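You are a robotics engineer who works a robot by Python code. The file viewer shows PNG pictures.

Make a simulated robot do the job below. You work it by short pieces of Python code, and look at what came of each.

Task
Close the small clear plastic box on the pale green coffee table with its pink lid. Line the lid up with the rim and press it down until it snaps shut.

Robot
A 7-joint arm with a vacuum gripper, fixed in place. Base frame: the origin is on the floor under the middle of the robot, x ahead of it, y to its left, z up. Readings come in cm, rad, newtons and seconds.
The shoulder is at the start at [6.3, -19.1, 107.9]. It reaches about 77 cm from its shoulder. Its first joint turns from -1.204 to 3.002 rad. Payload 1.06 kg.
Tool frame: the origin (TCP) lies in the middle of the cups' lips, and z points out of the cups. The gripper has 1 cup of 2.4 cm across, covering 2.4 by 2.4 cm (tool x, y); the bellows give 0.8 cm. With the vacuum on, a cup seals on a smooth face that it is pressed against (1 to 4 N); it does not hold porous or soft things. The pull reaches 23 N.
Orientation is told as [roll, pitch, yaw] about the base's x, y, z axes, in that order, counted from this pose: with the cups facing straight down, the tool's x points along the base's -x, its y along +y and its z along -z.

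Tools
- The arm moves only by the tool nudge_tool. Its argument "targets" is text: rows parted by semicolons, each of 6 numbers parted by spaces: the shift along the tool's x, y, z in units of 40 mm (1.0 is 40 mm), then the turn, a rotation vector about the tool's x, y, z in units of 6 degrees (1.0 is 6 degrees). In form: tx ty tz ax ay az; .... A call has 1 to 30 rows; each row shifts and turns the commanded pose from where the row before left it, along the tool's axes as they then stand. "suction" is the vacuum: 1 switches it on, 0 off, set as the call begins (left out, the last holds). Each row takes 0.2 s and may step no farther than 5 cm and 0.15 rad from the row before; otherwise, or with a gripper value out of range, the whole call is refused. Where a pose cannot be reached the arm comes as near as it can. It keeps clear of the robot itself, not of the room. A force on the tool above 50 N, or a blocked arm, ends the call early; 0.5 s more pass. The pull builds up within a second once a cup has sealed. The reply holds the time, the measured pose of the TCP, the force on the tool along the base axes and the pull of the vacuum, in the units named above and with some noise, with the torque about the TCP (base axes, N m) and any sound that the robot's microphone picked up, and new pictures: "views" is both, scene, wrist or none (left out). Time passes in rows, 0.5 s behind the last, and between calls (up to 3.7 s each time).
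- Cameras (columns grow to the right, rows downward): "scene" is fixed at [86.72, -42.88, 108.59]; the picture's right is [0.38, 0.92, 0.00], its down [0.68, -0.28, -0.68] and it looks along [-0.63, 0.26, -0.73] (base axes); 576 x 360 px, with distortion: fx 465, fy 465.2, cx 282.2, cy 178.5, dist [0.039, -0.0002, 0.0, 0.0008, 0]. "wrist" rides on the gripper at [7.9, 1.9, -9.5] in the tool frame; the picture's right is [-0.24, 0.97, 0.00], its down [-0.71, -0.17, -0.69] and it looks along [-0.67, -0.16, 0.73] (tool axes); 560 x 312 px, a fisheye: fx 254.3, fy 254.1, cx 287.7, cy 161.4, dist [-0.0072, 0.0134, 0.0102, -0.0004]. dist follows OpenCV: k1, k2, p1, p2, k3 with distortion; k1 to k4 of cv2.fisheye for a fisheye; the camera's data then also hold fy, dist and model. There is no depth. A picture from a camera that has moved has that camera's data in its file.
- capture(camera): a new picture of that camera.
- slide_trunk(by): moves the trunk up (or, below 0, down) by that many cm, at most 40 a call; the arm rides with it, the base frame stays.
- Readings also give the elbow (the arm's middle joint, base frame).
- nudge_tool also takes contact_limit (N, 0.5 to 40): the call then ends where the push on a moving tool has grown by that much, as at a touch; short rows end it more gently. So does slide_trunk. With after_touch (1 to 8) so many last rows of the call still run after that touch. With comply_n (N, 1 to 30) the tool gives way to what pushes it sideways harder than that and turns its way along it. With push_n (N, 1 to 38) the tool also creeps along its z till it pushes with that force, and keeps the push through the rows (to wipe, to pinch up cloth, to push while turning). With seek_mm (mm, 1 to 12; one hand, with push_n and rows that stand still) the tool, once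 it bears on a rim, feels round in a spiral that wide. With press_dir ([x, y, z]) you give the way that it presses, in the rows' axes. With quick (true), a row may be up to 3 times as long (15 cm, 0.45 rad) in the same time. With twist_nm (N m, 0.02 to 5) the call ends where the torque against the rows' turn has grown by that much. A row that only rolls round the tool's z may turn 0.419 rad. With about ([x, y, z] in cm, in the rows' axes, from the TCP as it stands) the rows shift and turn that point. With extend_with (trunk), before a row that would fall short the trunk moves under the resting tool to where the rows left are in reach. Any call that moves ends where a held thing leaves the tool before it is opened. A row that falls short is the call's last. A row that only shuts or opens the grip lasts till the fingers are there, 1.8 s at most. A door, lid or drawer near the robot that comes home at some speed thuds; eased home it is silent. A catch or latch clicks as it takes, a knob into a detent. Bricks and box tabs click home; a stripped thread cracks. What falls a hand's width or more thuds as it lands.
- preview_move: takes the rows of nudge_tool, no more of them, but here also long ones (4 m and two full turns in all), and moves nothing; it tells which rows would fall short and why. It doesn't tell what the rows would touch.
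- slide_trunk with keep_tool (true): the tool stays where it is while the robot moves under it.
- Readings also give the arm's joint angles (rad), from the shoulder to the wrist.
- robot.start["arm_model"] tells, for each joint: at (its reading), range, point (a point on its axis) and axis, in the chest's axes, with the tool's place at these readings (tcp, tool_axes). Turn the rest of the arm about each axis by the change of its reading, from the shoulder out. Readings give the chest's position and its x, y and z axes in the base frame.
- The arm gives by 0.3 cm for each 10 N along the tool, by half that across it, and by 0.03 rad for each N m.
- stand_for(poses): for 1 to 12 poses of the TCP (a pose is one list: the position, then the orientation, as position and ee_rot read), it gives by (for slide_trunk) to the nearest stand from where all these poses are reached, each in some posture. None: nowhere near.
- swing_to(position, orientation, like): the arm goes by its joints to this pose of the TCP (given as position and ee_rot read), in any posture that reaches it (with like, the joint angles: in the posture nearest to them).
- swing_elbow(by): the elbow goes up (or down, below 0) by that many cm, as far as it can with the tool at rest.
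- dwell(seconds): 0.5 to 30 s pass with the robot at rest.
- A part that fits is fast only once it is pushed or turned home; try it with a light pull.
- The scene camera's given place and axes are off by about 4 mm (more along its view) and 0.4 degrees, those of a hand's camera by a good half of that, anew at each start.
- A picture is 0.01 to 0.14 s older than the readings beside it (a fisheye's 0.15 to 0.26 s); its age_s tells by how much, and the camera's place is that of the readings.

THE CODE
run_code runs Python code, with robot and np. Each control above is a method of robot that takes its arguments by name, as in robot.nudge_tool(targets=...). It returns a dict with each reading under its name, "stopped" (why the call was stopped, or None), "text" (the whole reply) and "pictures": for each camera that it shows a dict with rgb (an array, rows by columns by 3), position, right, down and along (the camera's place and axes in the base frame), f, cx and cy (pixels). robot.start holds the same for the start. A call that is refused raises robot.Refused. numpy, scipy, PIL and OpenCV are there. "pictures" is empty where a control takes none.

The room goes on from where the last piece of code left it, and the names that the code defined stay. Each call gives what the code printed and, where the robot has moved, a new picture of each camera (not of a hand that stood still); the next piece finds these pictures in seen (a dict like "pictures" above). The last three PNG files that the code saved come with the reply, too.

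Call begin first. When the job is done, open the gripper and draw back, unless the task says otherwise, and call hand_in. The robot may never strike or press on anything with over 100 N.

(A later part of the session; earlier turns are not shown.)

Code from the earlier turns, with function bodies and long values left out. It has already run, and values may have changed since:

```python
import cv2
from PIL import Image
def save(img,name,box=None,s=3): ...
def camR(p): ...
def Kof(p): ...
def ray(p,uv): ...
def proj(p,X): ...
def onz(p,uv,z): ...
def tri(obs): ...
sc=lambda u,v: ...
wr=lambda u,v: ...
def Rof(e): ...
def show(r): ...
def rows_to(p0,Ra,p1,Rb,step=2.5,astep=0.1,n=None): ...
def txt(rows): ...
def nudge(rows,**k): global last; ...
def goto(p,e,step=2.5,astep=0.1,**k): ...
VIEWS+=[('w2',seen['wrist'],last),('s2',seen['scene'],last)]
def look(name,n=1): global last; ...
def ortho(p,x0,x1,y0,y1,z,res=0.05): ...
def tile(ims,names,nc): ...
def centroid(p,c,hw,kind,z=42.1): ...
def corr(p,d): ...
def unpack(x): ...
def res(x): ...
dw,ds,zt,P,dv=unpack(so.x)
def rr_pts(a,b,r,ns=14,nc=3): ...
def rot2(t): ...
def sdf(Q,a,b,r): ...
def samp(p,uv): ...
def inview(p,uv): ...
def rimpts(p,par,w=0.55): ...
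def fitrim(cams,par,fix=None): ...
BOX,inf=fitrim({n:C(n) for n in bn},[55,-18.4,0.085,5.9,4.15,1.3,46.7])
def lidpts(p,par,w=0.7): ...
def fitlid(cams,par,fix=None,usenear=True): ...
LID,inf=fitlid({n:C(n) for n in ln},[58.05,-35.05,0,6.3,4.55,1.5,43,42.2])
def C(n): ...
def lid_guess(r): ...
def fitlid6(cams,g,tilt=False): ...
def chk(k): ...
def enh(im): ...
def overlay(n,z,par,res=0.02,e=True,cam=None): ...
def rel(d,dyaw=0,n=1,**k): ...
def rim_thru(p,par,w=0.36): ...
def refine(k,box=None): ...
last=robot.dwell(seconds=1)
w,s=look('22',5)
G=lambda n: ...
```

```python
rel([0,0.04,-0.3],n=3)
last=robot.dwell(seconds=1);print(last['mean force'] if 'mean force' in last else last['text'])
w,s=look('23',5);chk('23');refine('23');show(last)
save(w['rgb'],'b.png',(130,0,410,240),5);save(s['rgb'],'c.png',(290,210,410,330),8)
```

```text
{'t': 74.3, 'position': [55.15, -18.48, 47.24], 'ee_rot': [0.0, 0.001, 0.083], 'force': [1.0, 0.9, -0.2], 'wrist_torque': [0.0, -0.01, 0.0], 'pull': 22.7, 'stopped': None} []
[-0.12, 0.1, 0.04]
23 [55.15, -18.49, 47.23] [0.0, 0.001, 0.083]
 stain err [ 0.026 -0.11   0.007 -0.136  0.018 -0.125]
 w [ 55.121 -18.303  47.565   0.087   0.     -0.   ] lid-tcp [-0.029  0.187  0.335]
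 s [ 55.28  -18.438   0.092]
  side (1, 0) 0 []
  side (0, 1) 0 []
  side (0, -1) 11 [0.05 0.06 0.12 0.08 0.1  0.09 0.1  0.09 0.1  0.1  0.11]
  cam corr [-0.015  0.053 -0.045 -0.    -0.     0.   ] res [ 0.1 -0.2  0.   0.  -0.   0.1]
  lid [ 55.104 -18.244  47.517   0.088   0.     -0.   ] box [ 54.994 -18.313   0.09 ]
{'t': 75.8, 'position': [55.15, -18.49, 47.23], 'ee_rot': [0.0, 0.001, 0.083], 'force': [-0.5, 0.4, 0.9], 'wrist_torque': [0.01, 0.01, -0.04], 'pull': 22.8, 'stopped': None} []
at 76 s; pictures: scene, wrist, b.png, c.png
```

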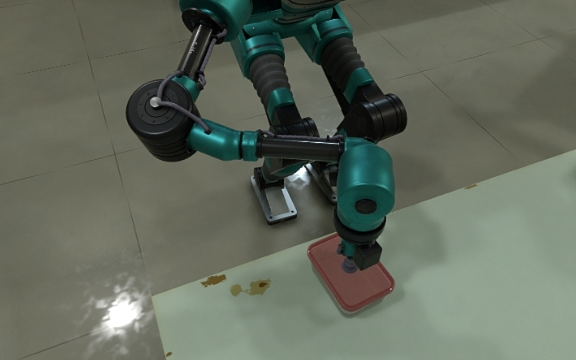

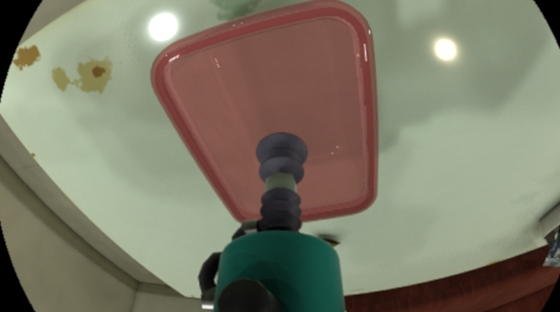

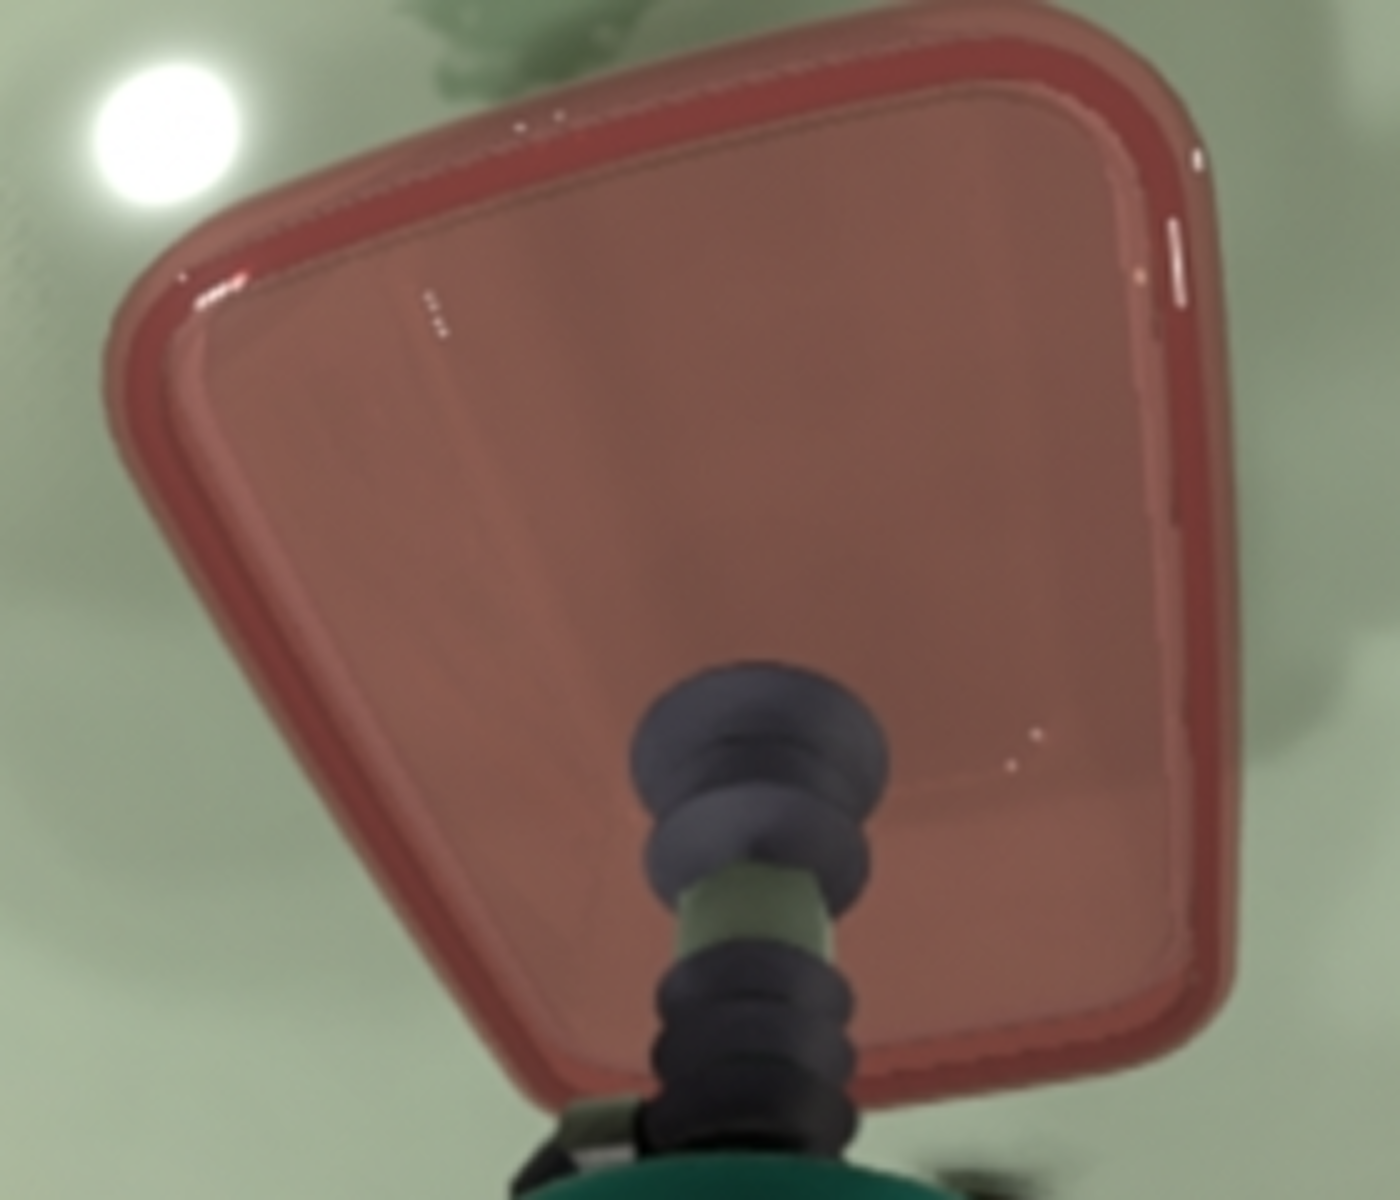

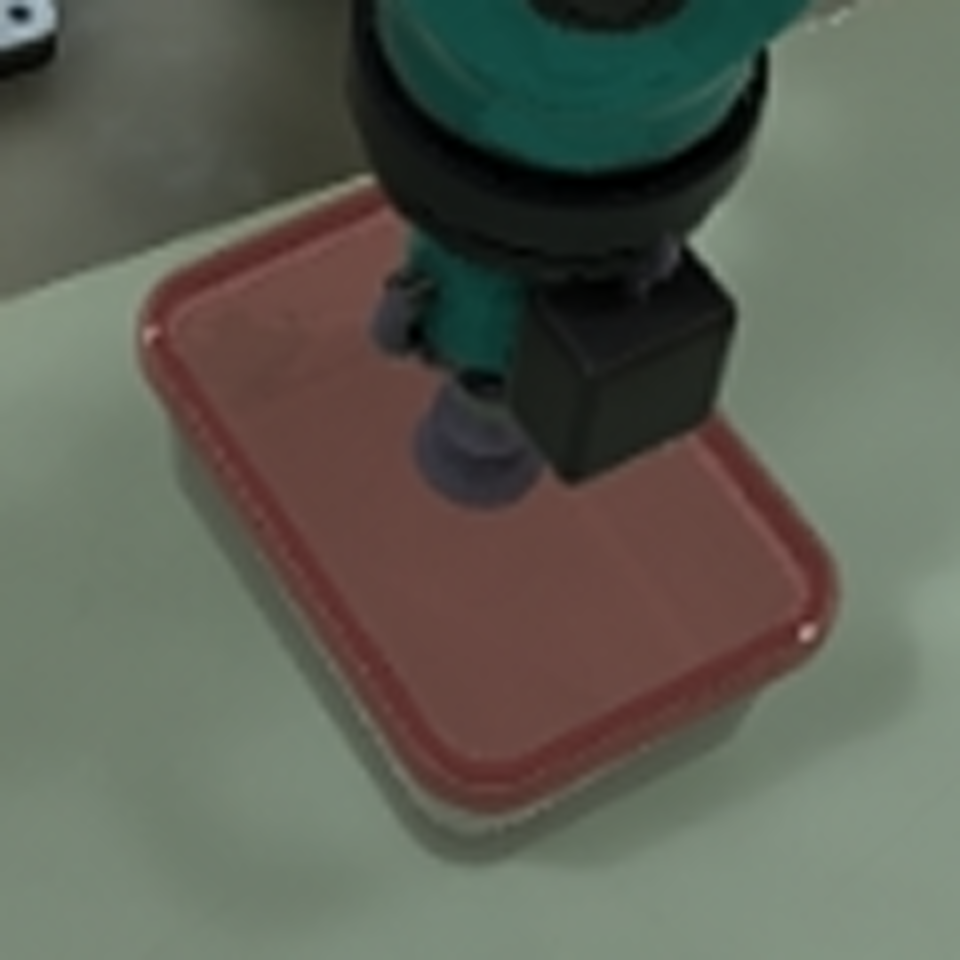

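```python
rel([-0.08,0,-0.15],n=2)
last=robot.dwell(seconds=1);print(last['mean force'])
w,s=look('24',4);chk('24');show(last)
if last['mean force'][2]<3:
    rel([0,0,-0.2],n=2)
    last=robot.dwell(seconds=1);print(last['mean force'])
    w,s=look('25',4);chk('25');show(last)
save(w['rgb'],'b.png',(130,0,410,240),5);save(s['rgb'],'c.png',(290,210,410,330),8)
```

```text
{'t': 76.4, 'position': [54.88, -18.26, 47.09], 'ee_rot': [0.0, 0.001, 0.083], 'force': [0.4, -0.1, -0.1], 'wrist_torque': [0.0, 0.02, 0.01], 'pull': 22.3, 'stopped': None} []
[-0.11, 0.07, -0.05]
24 [54.88, -18.25, 47.09] [0.0, 0.001, 0.083]
 stain err [-0.054  0.005 -0.05   0.201 -0.052 -0.003]
 w [ 54.878 -18.17   47.226   0.09    0.     -0.   ] lid-tcp [-0.002  0.08   0.136]
 s [ 55.105 -18.348   0.092]
{'t': 77.9, 'position': [54.88, -18.25, 47.09], 'ee_rot': [0.0, 0.001, 0.083], 'force': [0.3, -0.2, 0.1], 'wrist_torque': [0.03, 0.01, -0.01], 'pull': 23.2, 'stopped': None} []
{'t': 78.6, 'position': [54.95, -18.41, 46.82], 'ee_rot': [0.0, 0.001, 0.083], 'force': [-1.2, -0.8, 1.8], 'wrist_torque': [0.04, 0.02, -0.03], 'pull': 23.1, 'stopped': None} ['heard: snap']
[-0.27, -0.26, 1.76]
25 [54.95, -18.41, 46.8] [0.0, 0.001, 0.083]
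 stain err [-0.017 -0.052 -0.046 -0.11  -0.024 -0.039]
 w [ 54.969 -18.26   47.05    0.089   0.     -0.   ] lid-tcp [0.019 0.15  0.25 ]
 s [ 55.125 -18.359   0.091]
{'t': 80.1, 'position': [54.95, -18.41, 46.8], 'ee_rot': [0.0, 0.001, 0.083], 'force': [0.3, 0.1, 0.9], 'wrist_torque': [0.0, -0.01, -0.01], 'pull': 22.7, 'stopped': None} []
at 80 s; pictures: scene, wrist, b.png, c.png
```

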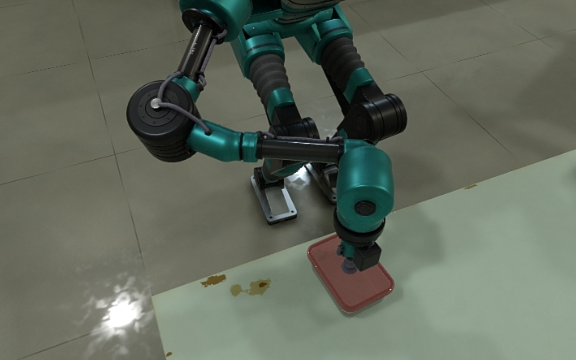

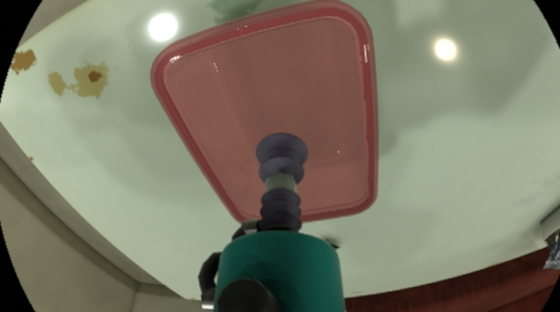

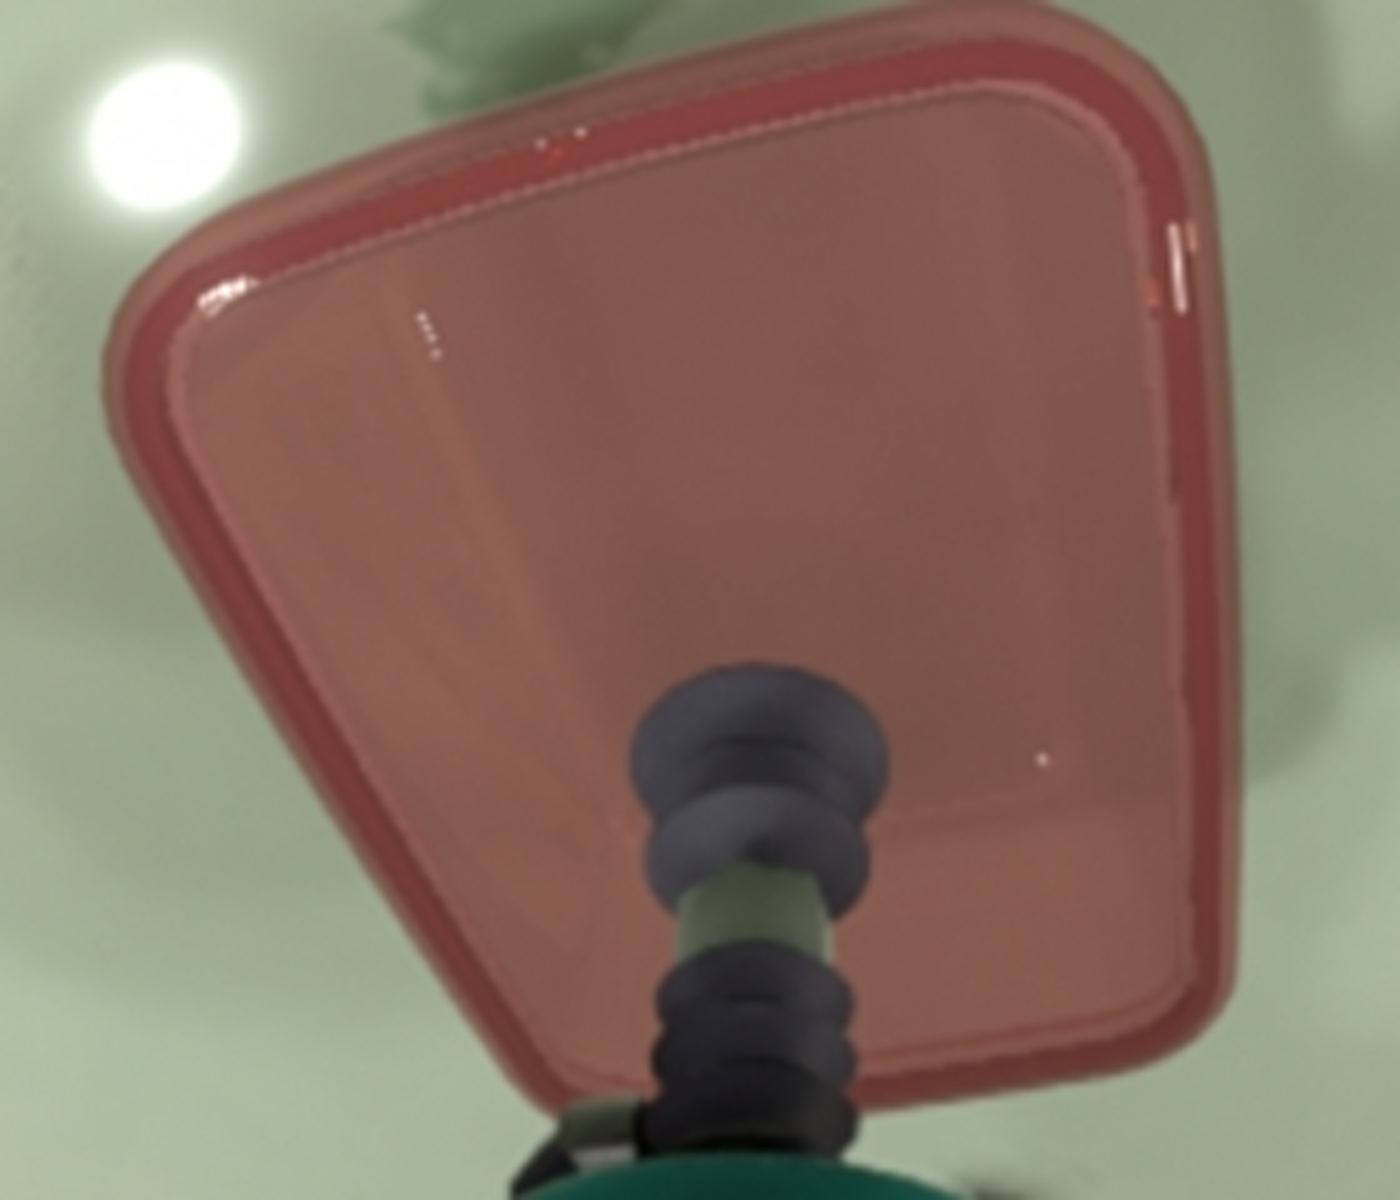

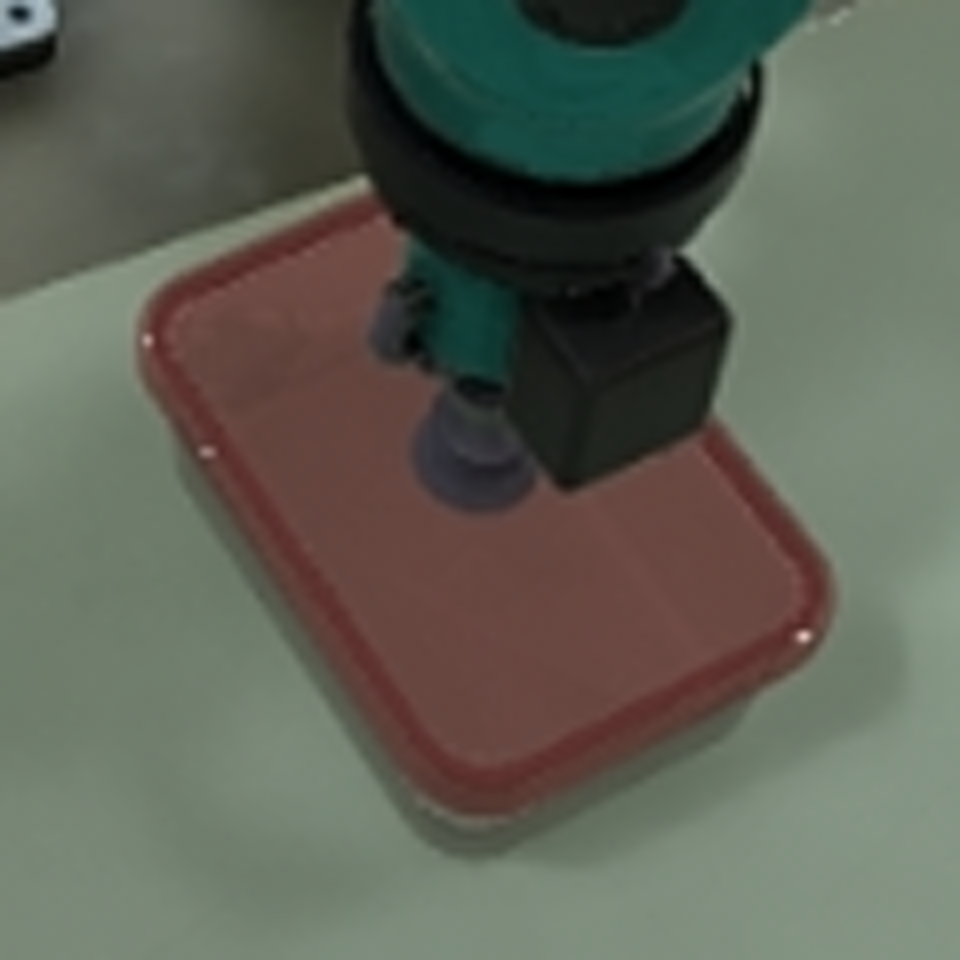

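```python
r=nudge([[0]*6]*12,push_n=10);print(r['text'])
w,s=look('26',4);chk('26');print(last['mean force'])
r=nudge([[0]*6]*12,push_n=24);print(r['text'])
w,s=look('27',4);chk('27');print(last['mean force'])
save(w['rgb'],'b.png',(130,0,410,240),5);save(s['rgb'],'c.png',(290,210,410,330),8)
```

```text
{'t': 82.7, 'position': [55.03, -18.33, 46.53], 'ee_rot': [0.001, -0.005, 0.084], 'force': [-0.9, -0.2, 8.3], 'wrist_torque': [-0.01, 0.0, 0.04], 'pull': 22.9, 'stopped': None} []
t: 82.7
position: [55.03, -18.33, 46.53]
ee_rot: [0.001, -0.005, 0.084]
force: [-0.9, -0.2, 8.3]
mean force: [-1.7, -0.37, 8.21]
wrist_torque: [-0.01, 0.0, 0.04]
pull: 22.9
joint angles: [1.829, 0.773, -1.29, 1.883, 1.169, -1.58, 0.969]
elbow: [34.06, -38.39, 65.74]
joints allow a turn about the tool's z of: [2.269, -4.014]
trunk travel left (down, up): [-7.5, 41.8]
chest position: [11.82, -0.03, 78.54]
chest axes: [[0.6949, -0.0001, -0.7191], [0.0, 1.0, -0.0001], [0.7191, 0.0001, 0.6949]]
26 [55.04, -18.33, 46.49] [0.001, -0.005, 0.084]
 stain err [-0.056 -0.013 -0.418 -1.859 -0.057  0.013]
 w [ 54.994 -18.27   46.965   0.089   0.     -0.   ] lid-tcp [-0.046  0.06   0.475]
 s [ 55.157 -18.324   0.092]
[-1.19, -0.48, 7.6]
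{'t': 85.8, 'position': [55.13, -18.24, 46.01], 'ee_rot': [0.0, -0.008, 0.087], 'force': [-2.2, -1.3, 23.2], 'wrist_torque': [0.02, 0.08, 0.02], 'pull': 22.7, 'stopped': None} []
t: 85.8
position: [55.13, -18.24, 46.01]
ee_rot: [0.0, -0.008, 0.087]
force: [-2.2, -1.3, 23.2]
mean force: [-1.41, -0.23, 20.39]
wrist_torque: [0.02, 0.08, 0.02]
pull: 22.7
joint angles: [1.815, 0.77, -1.292, 1.873, 1.154, -1.564, 0.963]
elbow: [33.73, -38.07, 65.69]
joints allow a turn about the tool's z of: [2.443, -4.014]
trunk travel left (down, up): [-7.5, 41.8]
chest position: [11.71, 0.07, 78.75]
chest axes: [[0.6956, -0.0003, -0.7185], [0.0, 1.0, -0.0004], [0.7185, 0.0003, 0.6956]]
27 [55.13, -18.24, 46.01] [0.0, -0.008, 0.087]
 stain err [-0.062 -0.154 -0.385 -0.178 -0.066 -0.152]
 w [ 55.036 -18.354  46.984   0.089   0.     -0.   ] lid-tcp [-0.094 -0.114  0.974]
 s [ 55.225 -18.322   0.091]
[-1.91, -0.8, 23.01]
at 86 s; pictures: scene, wrist, b.png, c.png
```

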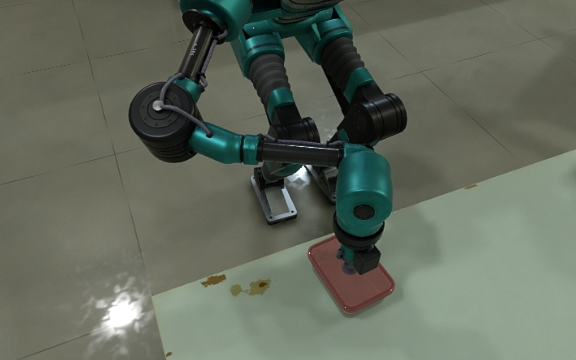

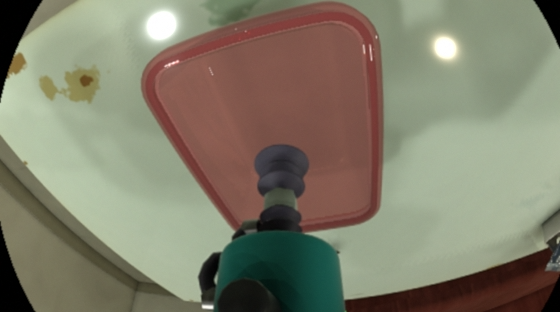

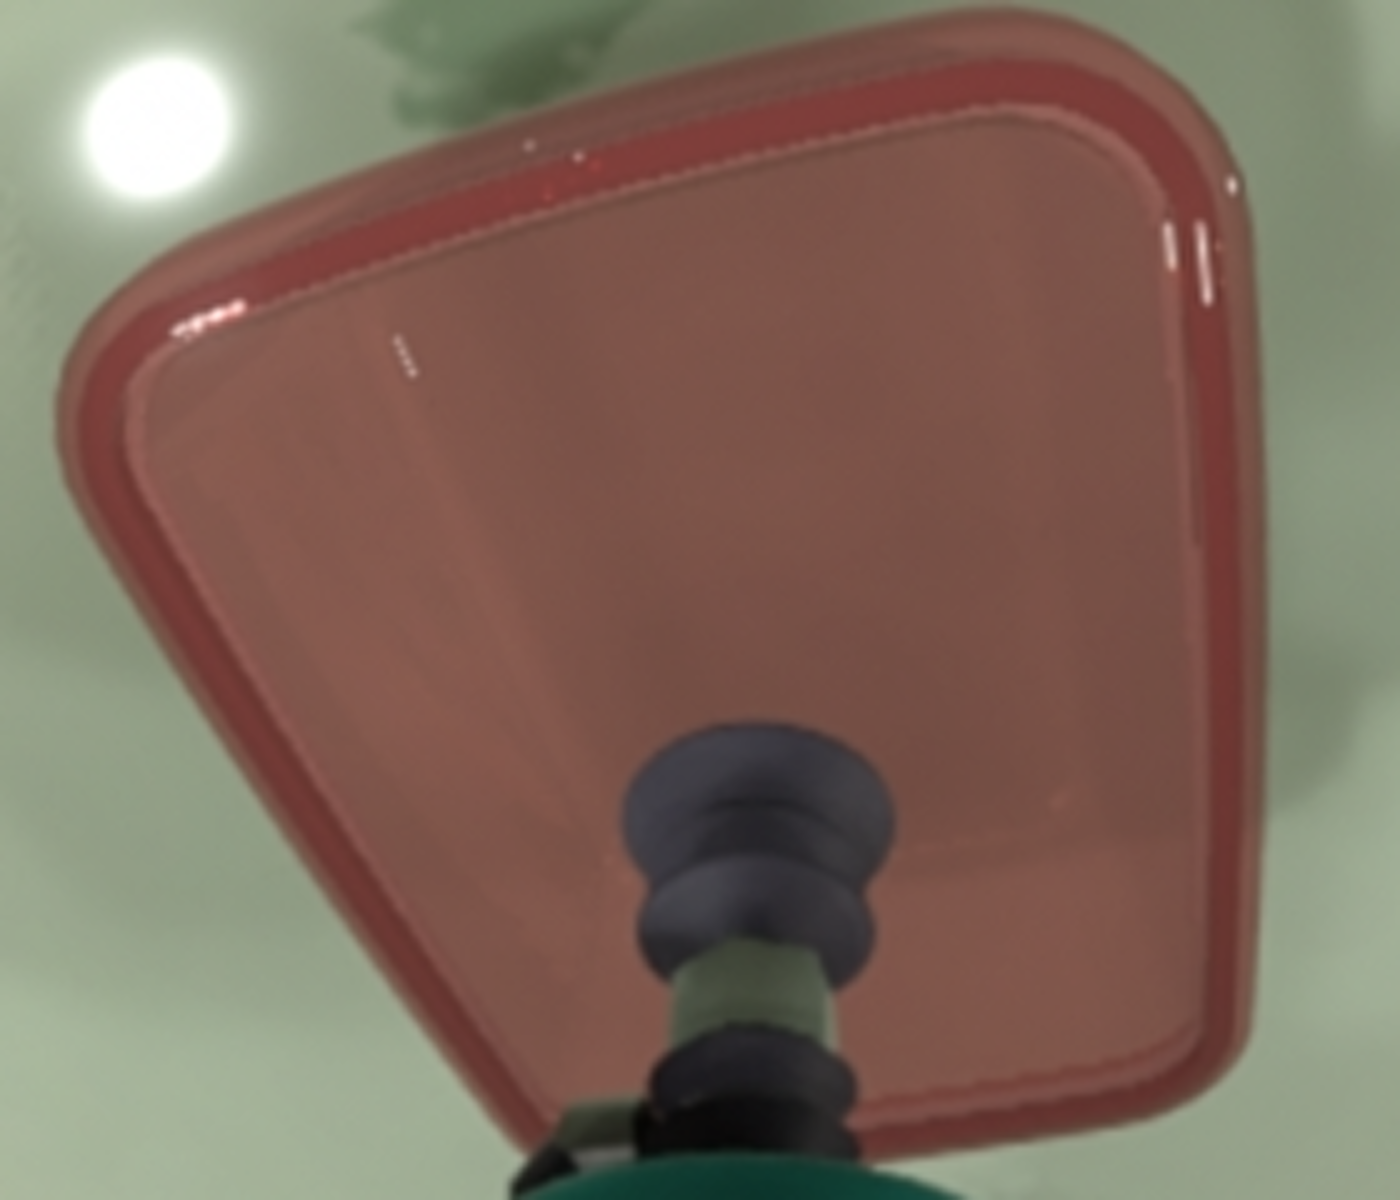

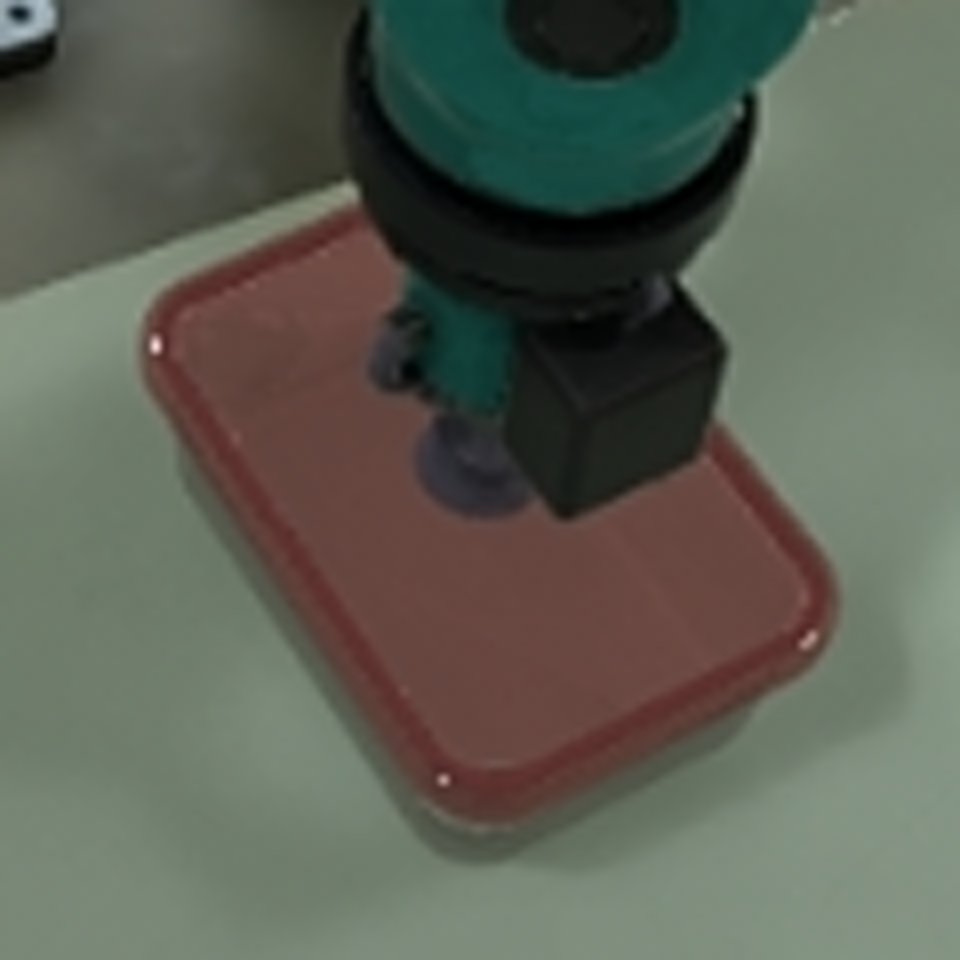

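```python
r=nudge([[0,0,-0.05,0,0,0]]*7);last=robot.dwell(seconds=0.5);print(last['mean force'],last['position'])
dz=47.45-last['position'][2]
r=nudge([[0,0,-dz/4/5,0,0,0]]*5)
w,s=look('28',4);print(last['mean force'],last['position'])
g=lid_guess(last);print(fitlid6({'w':C('w28')},g,True))
save(w['rgb'],'b.png',(130,0,410,240),4)
Image.fromarray(np.hstack([cv2.resize(np.clip(G(n)['rgbf'][220:330,295:405]*1.4,0,255).astype(np.uint8),None,fx=7,fy=7,interpolation=cv2.INTER_CUBIC) for n in('s27','s28')])).save('c.png')
```

```text
{'t': 88.2, 'position': [54.98, -18.33, 46.3], 'ee_rot': [-0.002, -0.001, 0.086], 'force': [-0.5, -0.2, 0.9], 'wrist_torque': [0.01, 0.02, -0.03], 'pull': 23.0, 'stopped': None} []
[0.01, 0.46, -0.42] [54.98, -18.35, 46.31]
{'t': 90.0, 'position': [54.92, -18.25, 47.3], 'ee_rot': [-0.002, -0.001, 0.086], 'force': [-0.3, -0.6, 0.1], 'wrist_torque': [-0.01, 0.02, -0.01], 'pull': 23.2, 'stopped': None} []
[0.33, 0.13, -0.3] [54.92, -18.25, 47.29]
(array([ 54.879, -18.336,  48.051,   0.089,   0.001,  -0.001]), {'w': (38, 0.006)})
at 91 s; pictures: scene, wrist, b.png, c.png
```

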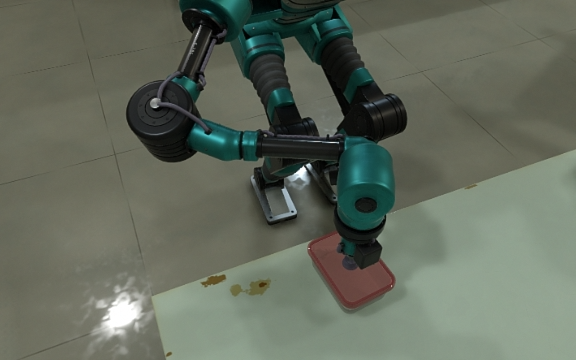

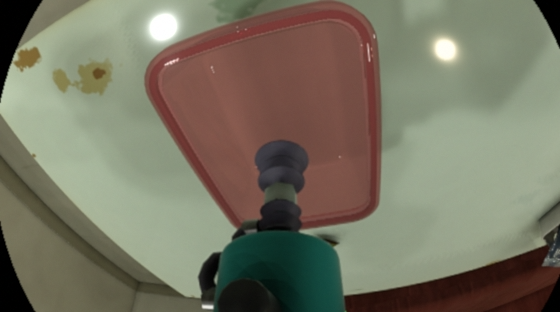

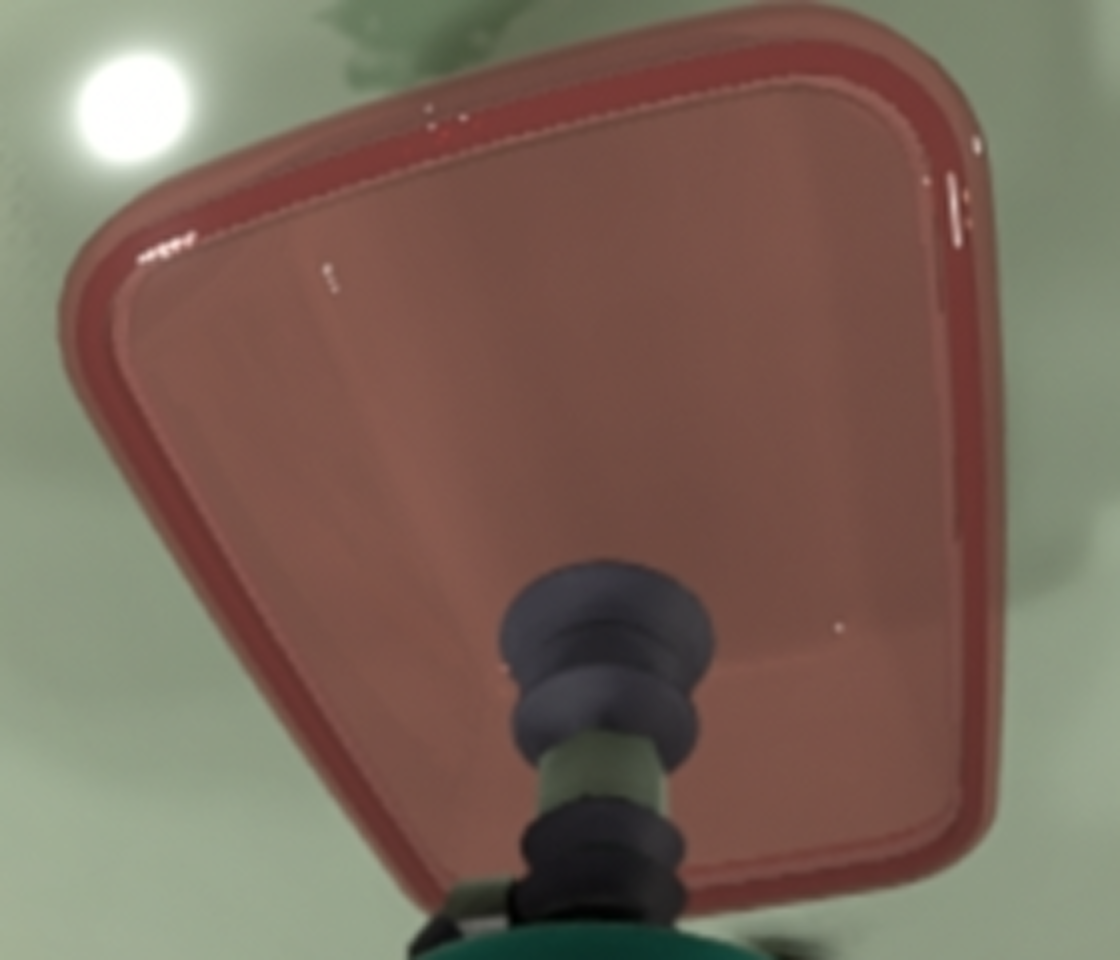

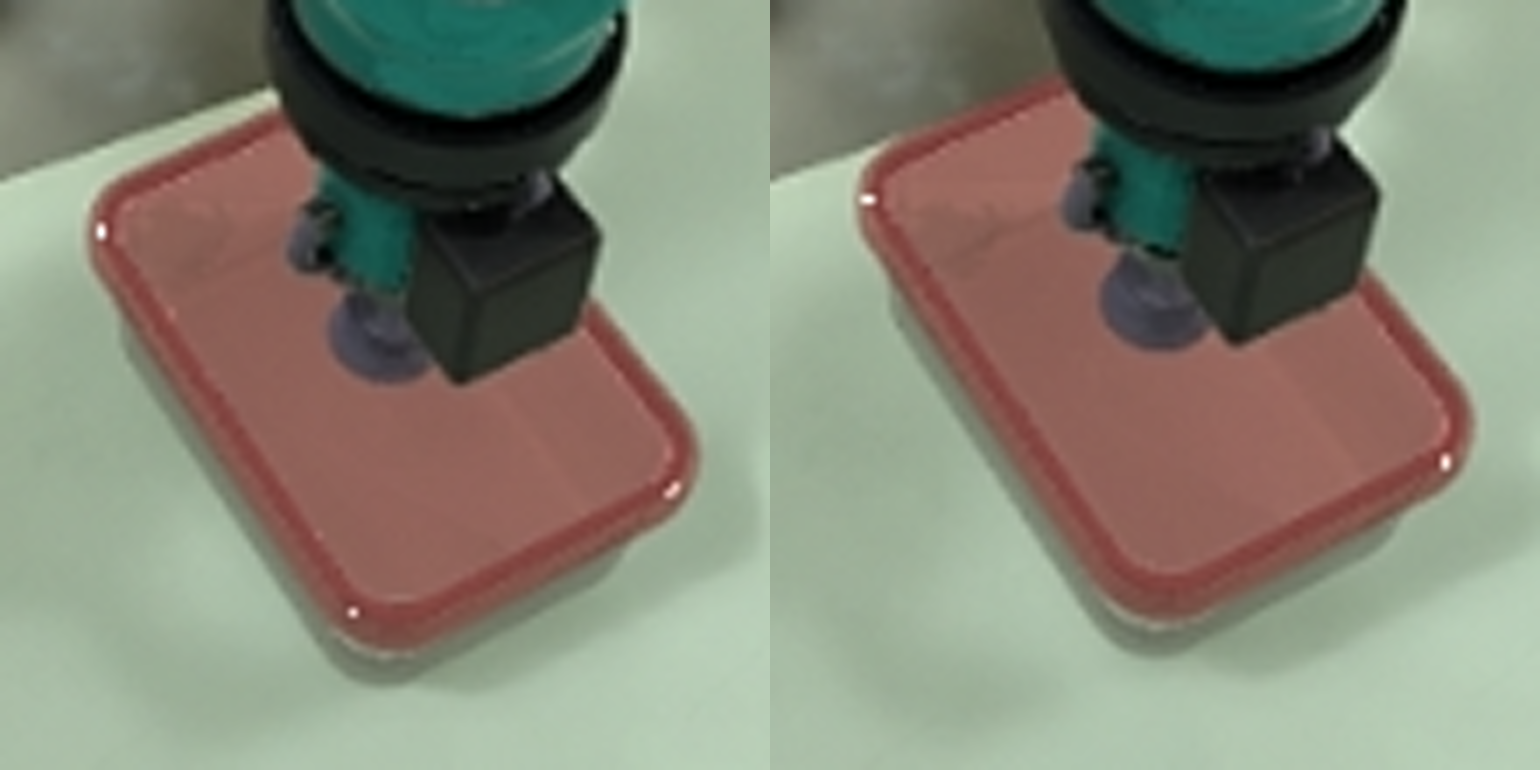

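```python
r=nudge([[0,0,0.025,0,0,0]]*16,contact_limit=3)
r=nudge([[0]*6]*8,push_n=15)
r=nudge([[0,0,-0.04,0,0,0]]*1+[[0]*6]*6,suction=0)
last=robot.dwell(seconds=1);show(last)
if last['pull']<1.5:
    nudge([[0,0,-0.06,0,0,0]]*8+[[0,0,-0.4,0,0,0]]*4)
    w,s=look('29',3);show(last)
```

```text
{'t': 93.8, 'position': [54.86, -18.29, 46.44], 'ee_rot': [-0.002, -0.001, 0.086], 'force': [-0.2, -0.2, 0.9], 'wrist_torque': [0.02, -0.04, -0.01], 'pull': 22.7, 'stopped': "stopped in row 14: the force on the tool changed by as much as was asked; the commanded pose now lies on the row's line, as far along as the tool got"} ["stopped in row 14: the force on the tool changed by as much as was asked; the commanded pose now lies on the row's line, as far along as the tool got"]
{'t': 95.7, 'position': [54.95, -18.15, 46.31], 'ee_rot': [-0.002, -0.005, 0.084], 'force': [0.4, -2.0, 13.5], 'wrist_torque': [0.06, 0.06, 0.03], 'pull': 23.2, 'stopped': None} []
{'t': 97.1, 'position': [55.02, -18.16, 46.07], 'ee_rot': [-0.003, -0.008, 0.084], 'force': [0.6, -1.2, 8.5], 'wrist_torque': [-0.01, 0.02, -0.03], 'pull': 0.1, 'stopped': None} []
{'t': 98.1, 'position': [55.01, -18.15, 46.07], 'ee_rot': [-0.003, -0.008, 0.084], 'force': [0.4, -0.1, 7.5], 'wrist_torque': [0.02, 0.01, 0.01], 'pull': 0.1, 'stopped': None} []
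{'t': 100.9, 'position': [54.96, -18.43, 54.06], 'ee_rot': [-0.001, -0.008, 0.084], 'force': [-0.3, -0.2, 0.2], 'wrist_torque': [-0.01, 0.03, 0.0], 'pull': 0.1, 'stopped': None} []
{'t': 101.4, 'position': [54.96, -18.43, 54.02], 'ee_rot': [-0.003, -0.005, 0.084], 'force': [0.1, -0.1, -0.2], 'wrist_torque': [-0.01, 0.01, -0.01], 'pull': 0.0, 'stopped': None} []
at 101 s; pictures: scene, wrist
```

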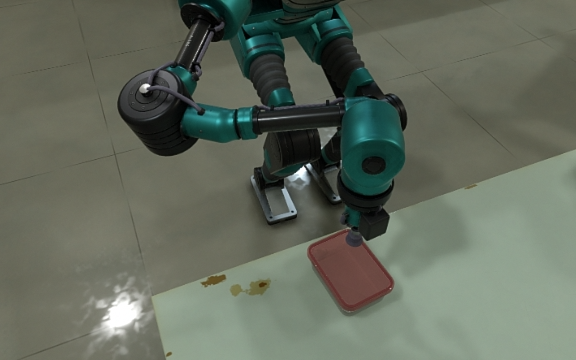

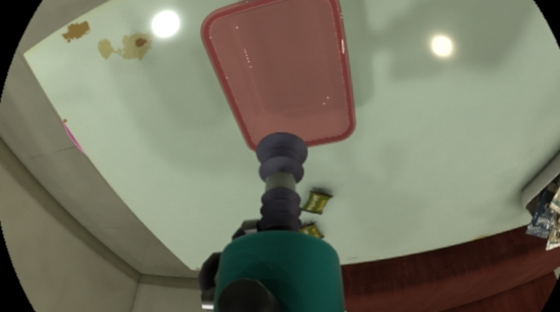

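```python
goto([53,-34,53],[0,0,0.3]);goto([53,-35,49],[0,0,0.3])
w,s=look('30',4);save(w['rgb'],'a.png',(330,20,560,220),5)
g=LID.copy();g[:3]=[55,-18.3,0.09];g[6]=46.98;g[7]=46.1
print(fitlid6({'w':C('w30'),'w2':C('w29'),'s':C('s30')},g,True))
goto([53,-35,56],[0,0,0.3]);goto([49,-33,60],[0,0,0])
w,s=look('31',4);save(s['rgb'],'b.png',(290,215,410,330),8);show(last)
```

```text
{'t': 103.2, 'position': [52.99, -33.86, 53.05], 'ee_rot': [0.004, 0.001, 0.299], 'force': [0.2, -0.2, 0.6], 'wrist_torque': [-0.01, 0.0, 0.03], 'pull': 0.0, 'stopped': None} []
{'t': 104.0, 'position': [53.18, -35.02, 49.06], 'ee_rot': [0.004, 0.003, 0.299], 'force': [-0.2, -0.2, -0.4], 'wrist_torque': [-0.01, 0.0, -0.03], 'pull': 0.2, 'stopped': None} []
(array([ 54.947, -18.282,  47.099,   0.093,   0.023,   0.004]), {'w': (52, 0.063), 'w2': (37, 0.107), 's': (58, 0.037)})
{'t': 105.6, 'position': [52.93, -34.9, 56.01], 'ee_rot': [-0.005, -0.005, 0.301], 'force': [-0.1, 0.2, 1.2], 'wrist_torque': [0.0, 0.0, 0.01], 'pull': 0.1, 'stopped': None} []
{'t': 106.8, 'position': [49.15, -32.98, 60.0], 'ee_rot': [0.0, 0.0, 0.003], 'force': [-0.4, -0.7, -0.2], 'wrist_torque': [-0.02, -0.01, 0.0], 'pull': 0.2, 'stopped': None} []
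{'t': 107.3, 'position': [49.16, -32.99, 59.98], 'ee_rot': [0.0, 0.002, 0.005], 'force': [0.4, -0.3, -0.1], 'wrist_torque': [0.0, 0.02, -0.02], 'pull': 0.0, 'stopped': None} []
at 107 s; pictures: scene, wrist, a.png, b.png
```

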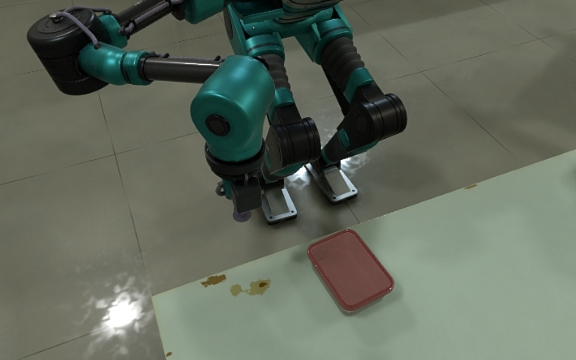

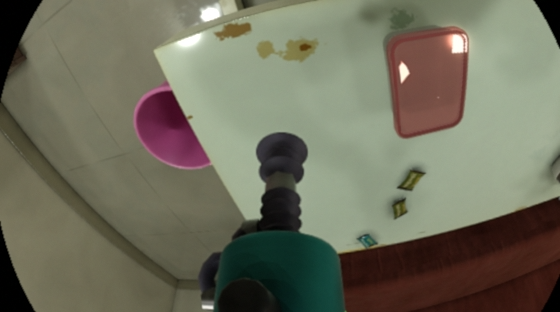

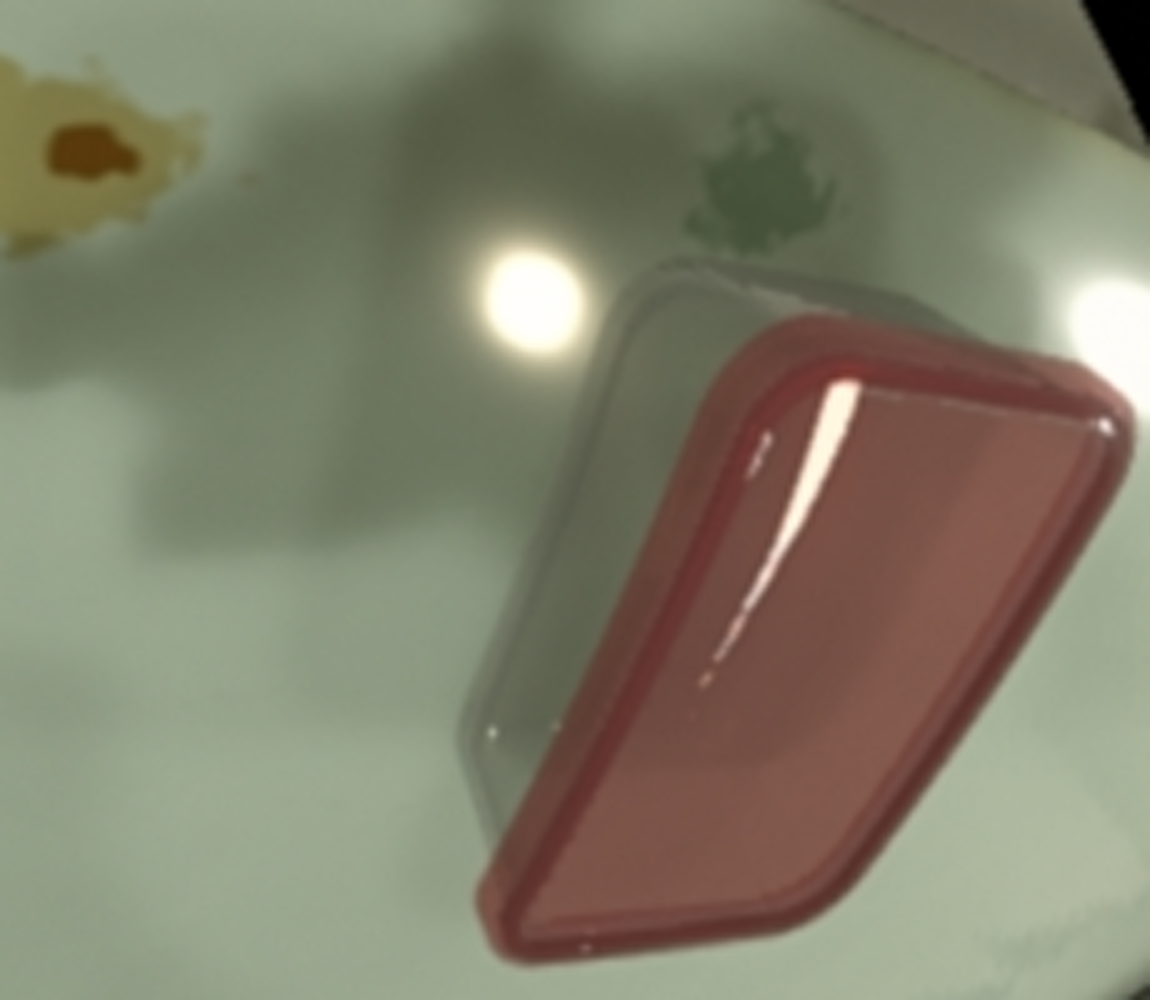

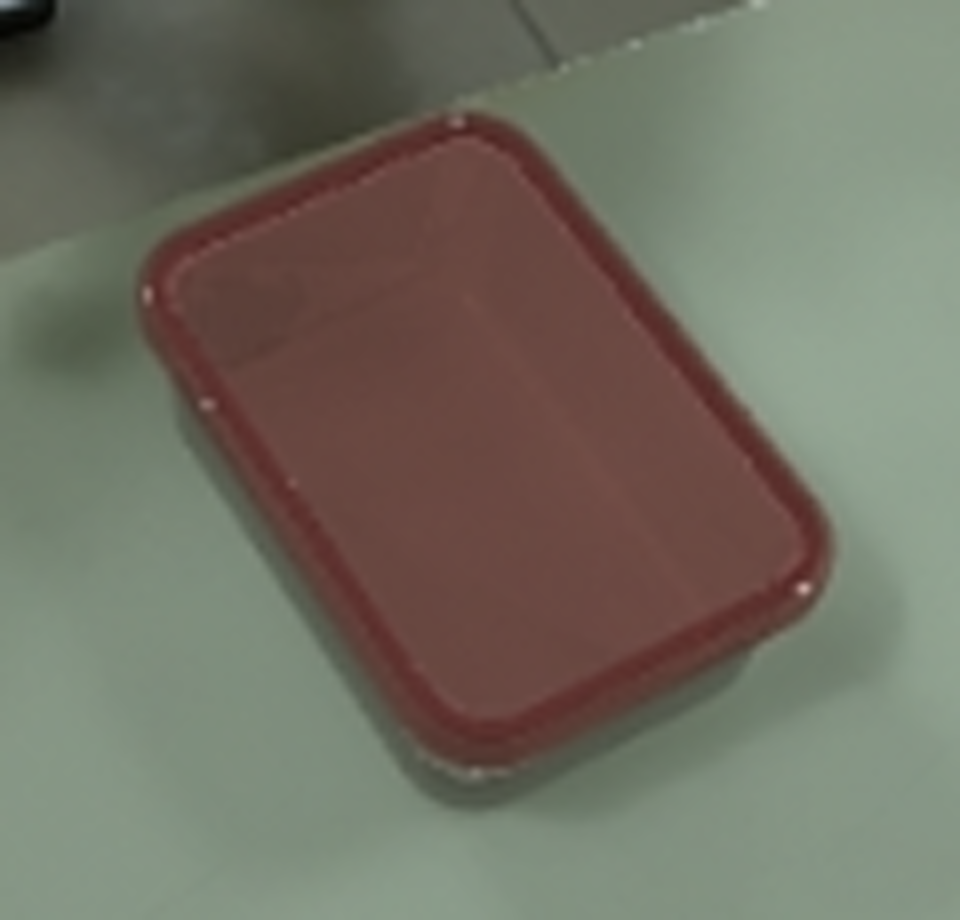

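```python
for n in('w27','w29','w30','w31'): print(n,fitlid6({'w':C(n)},g,True))
```

```text
w27 (array([ 55.013, -18.365,  46.981,   0.09 ,   0.003,  -0.003]), {'w': (38, 0.006)})
w29 (array([ 54.814, -18.327,  46.908,   0.088,   0.005,  -0.002]), {'w': (36, 0.004)})
w30 (array([ 54.775, -18.245,  47.174,   0.089,   0.004,  -0.002]), {'w': (52, 0.011)})
w31 (array([ 54.651, -18.224,  47.158,   0.089,   0.003,  -0.001]), {'w': (54, 0.011)})
at 107 s; pictures: none, as the robot has not moved
```

Request:
hand_in()

```text
Handed in.
```

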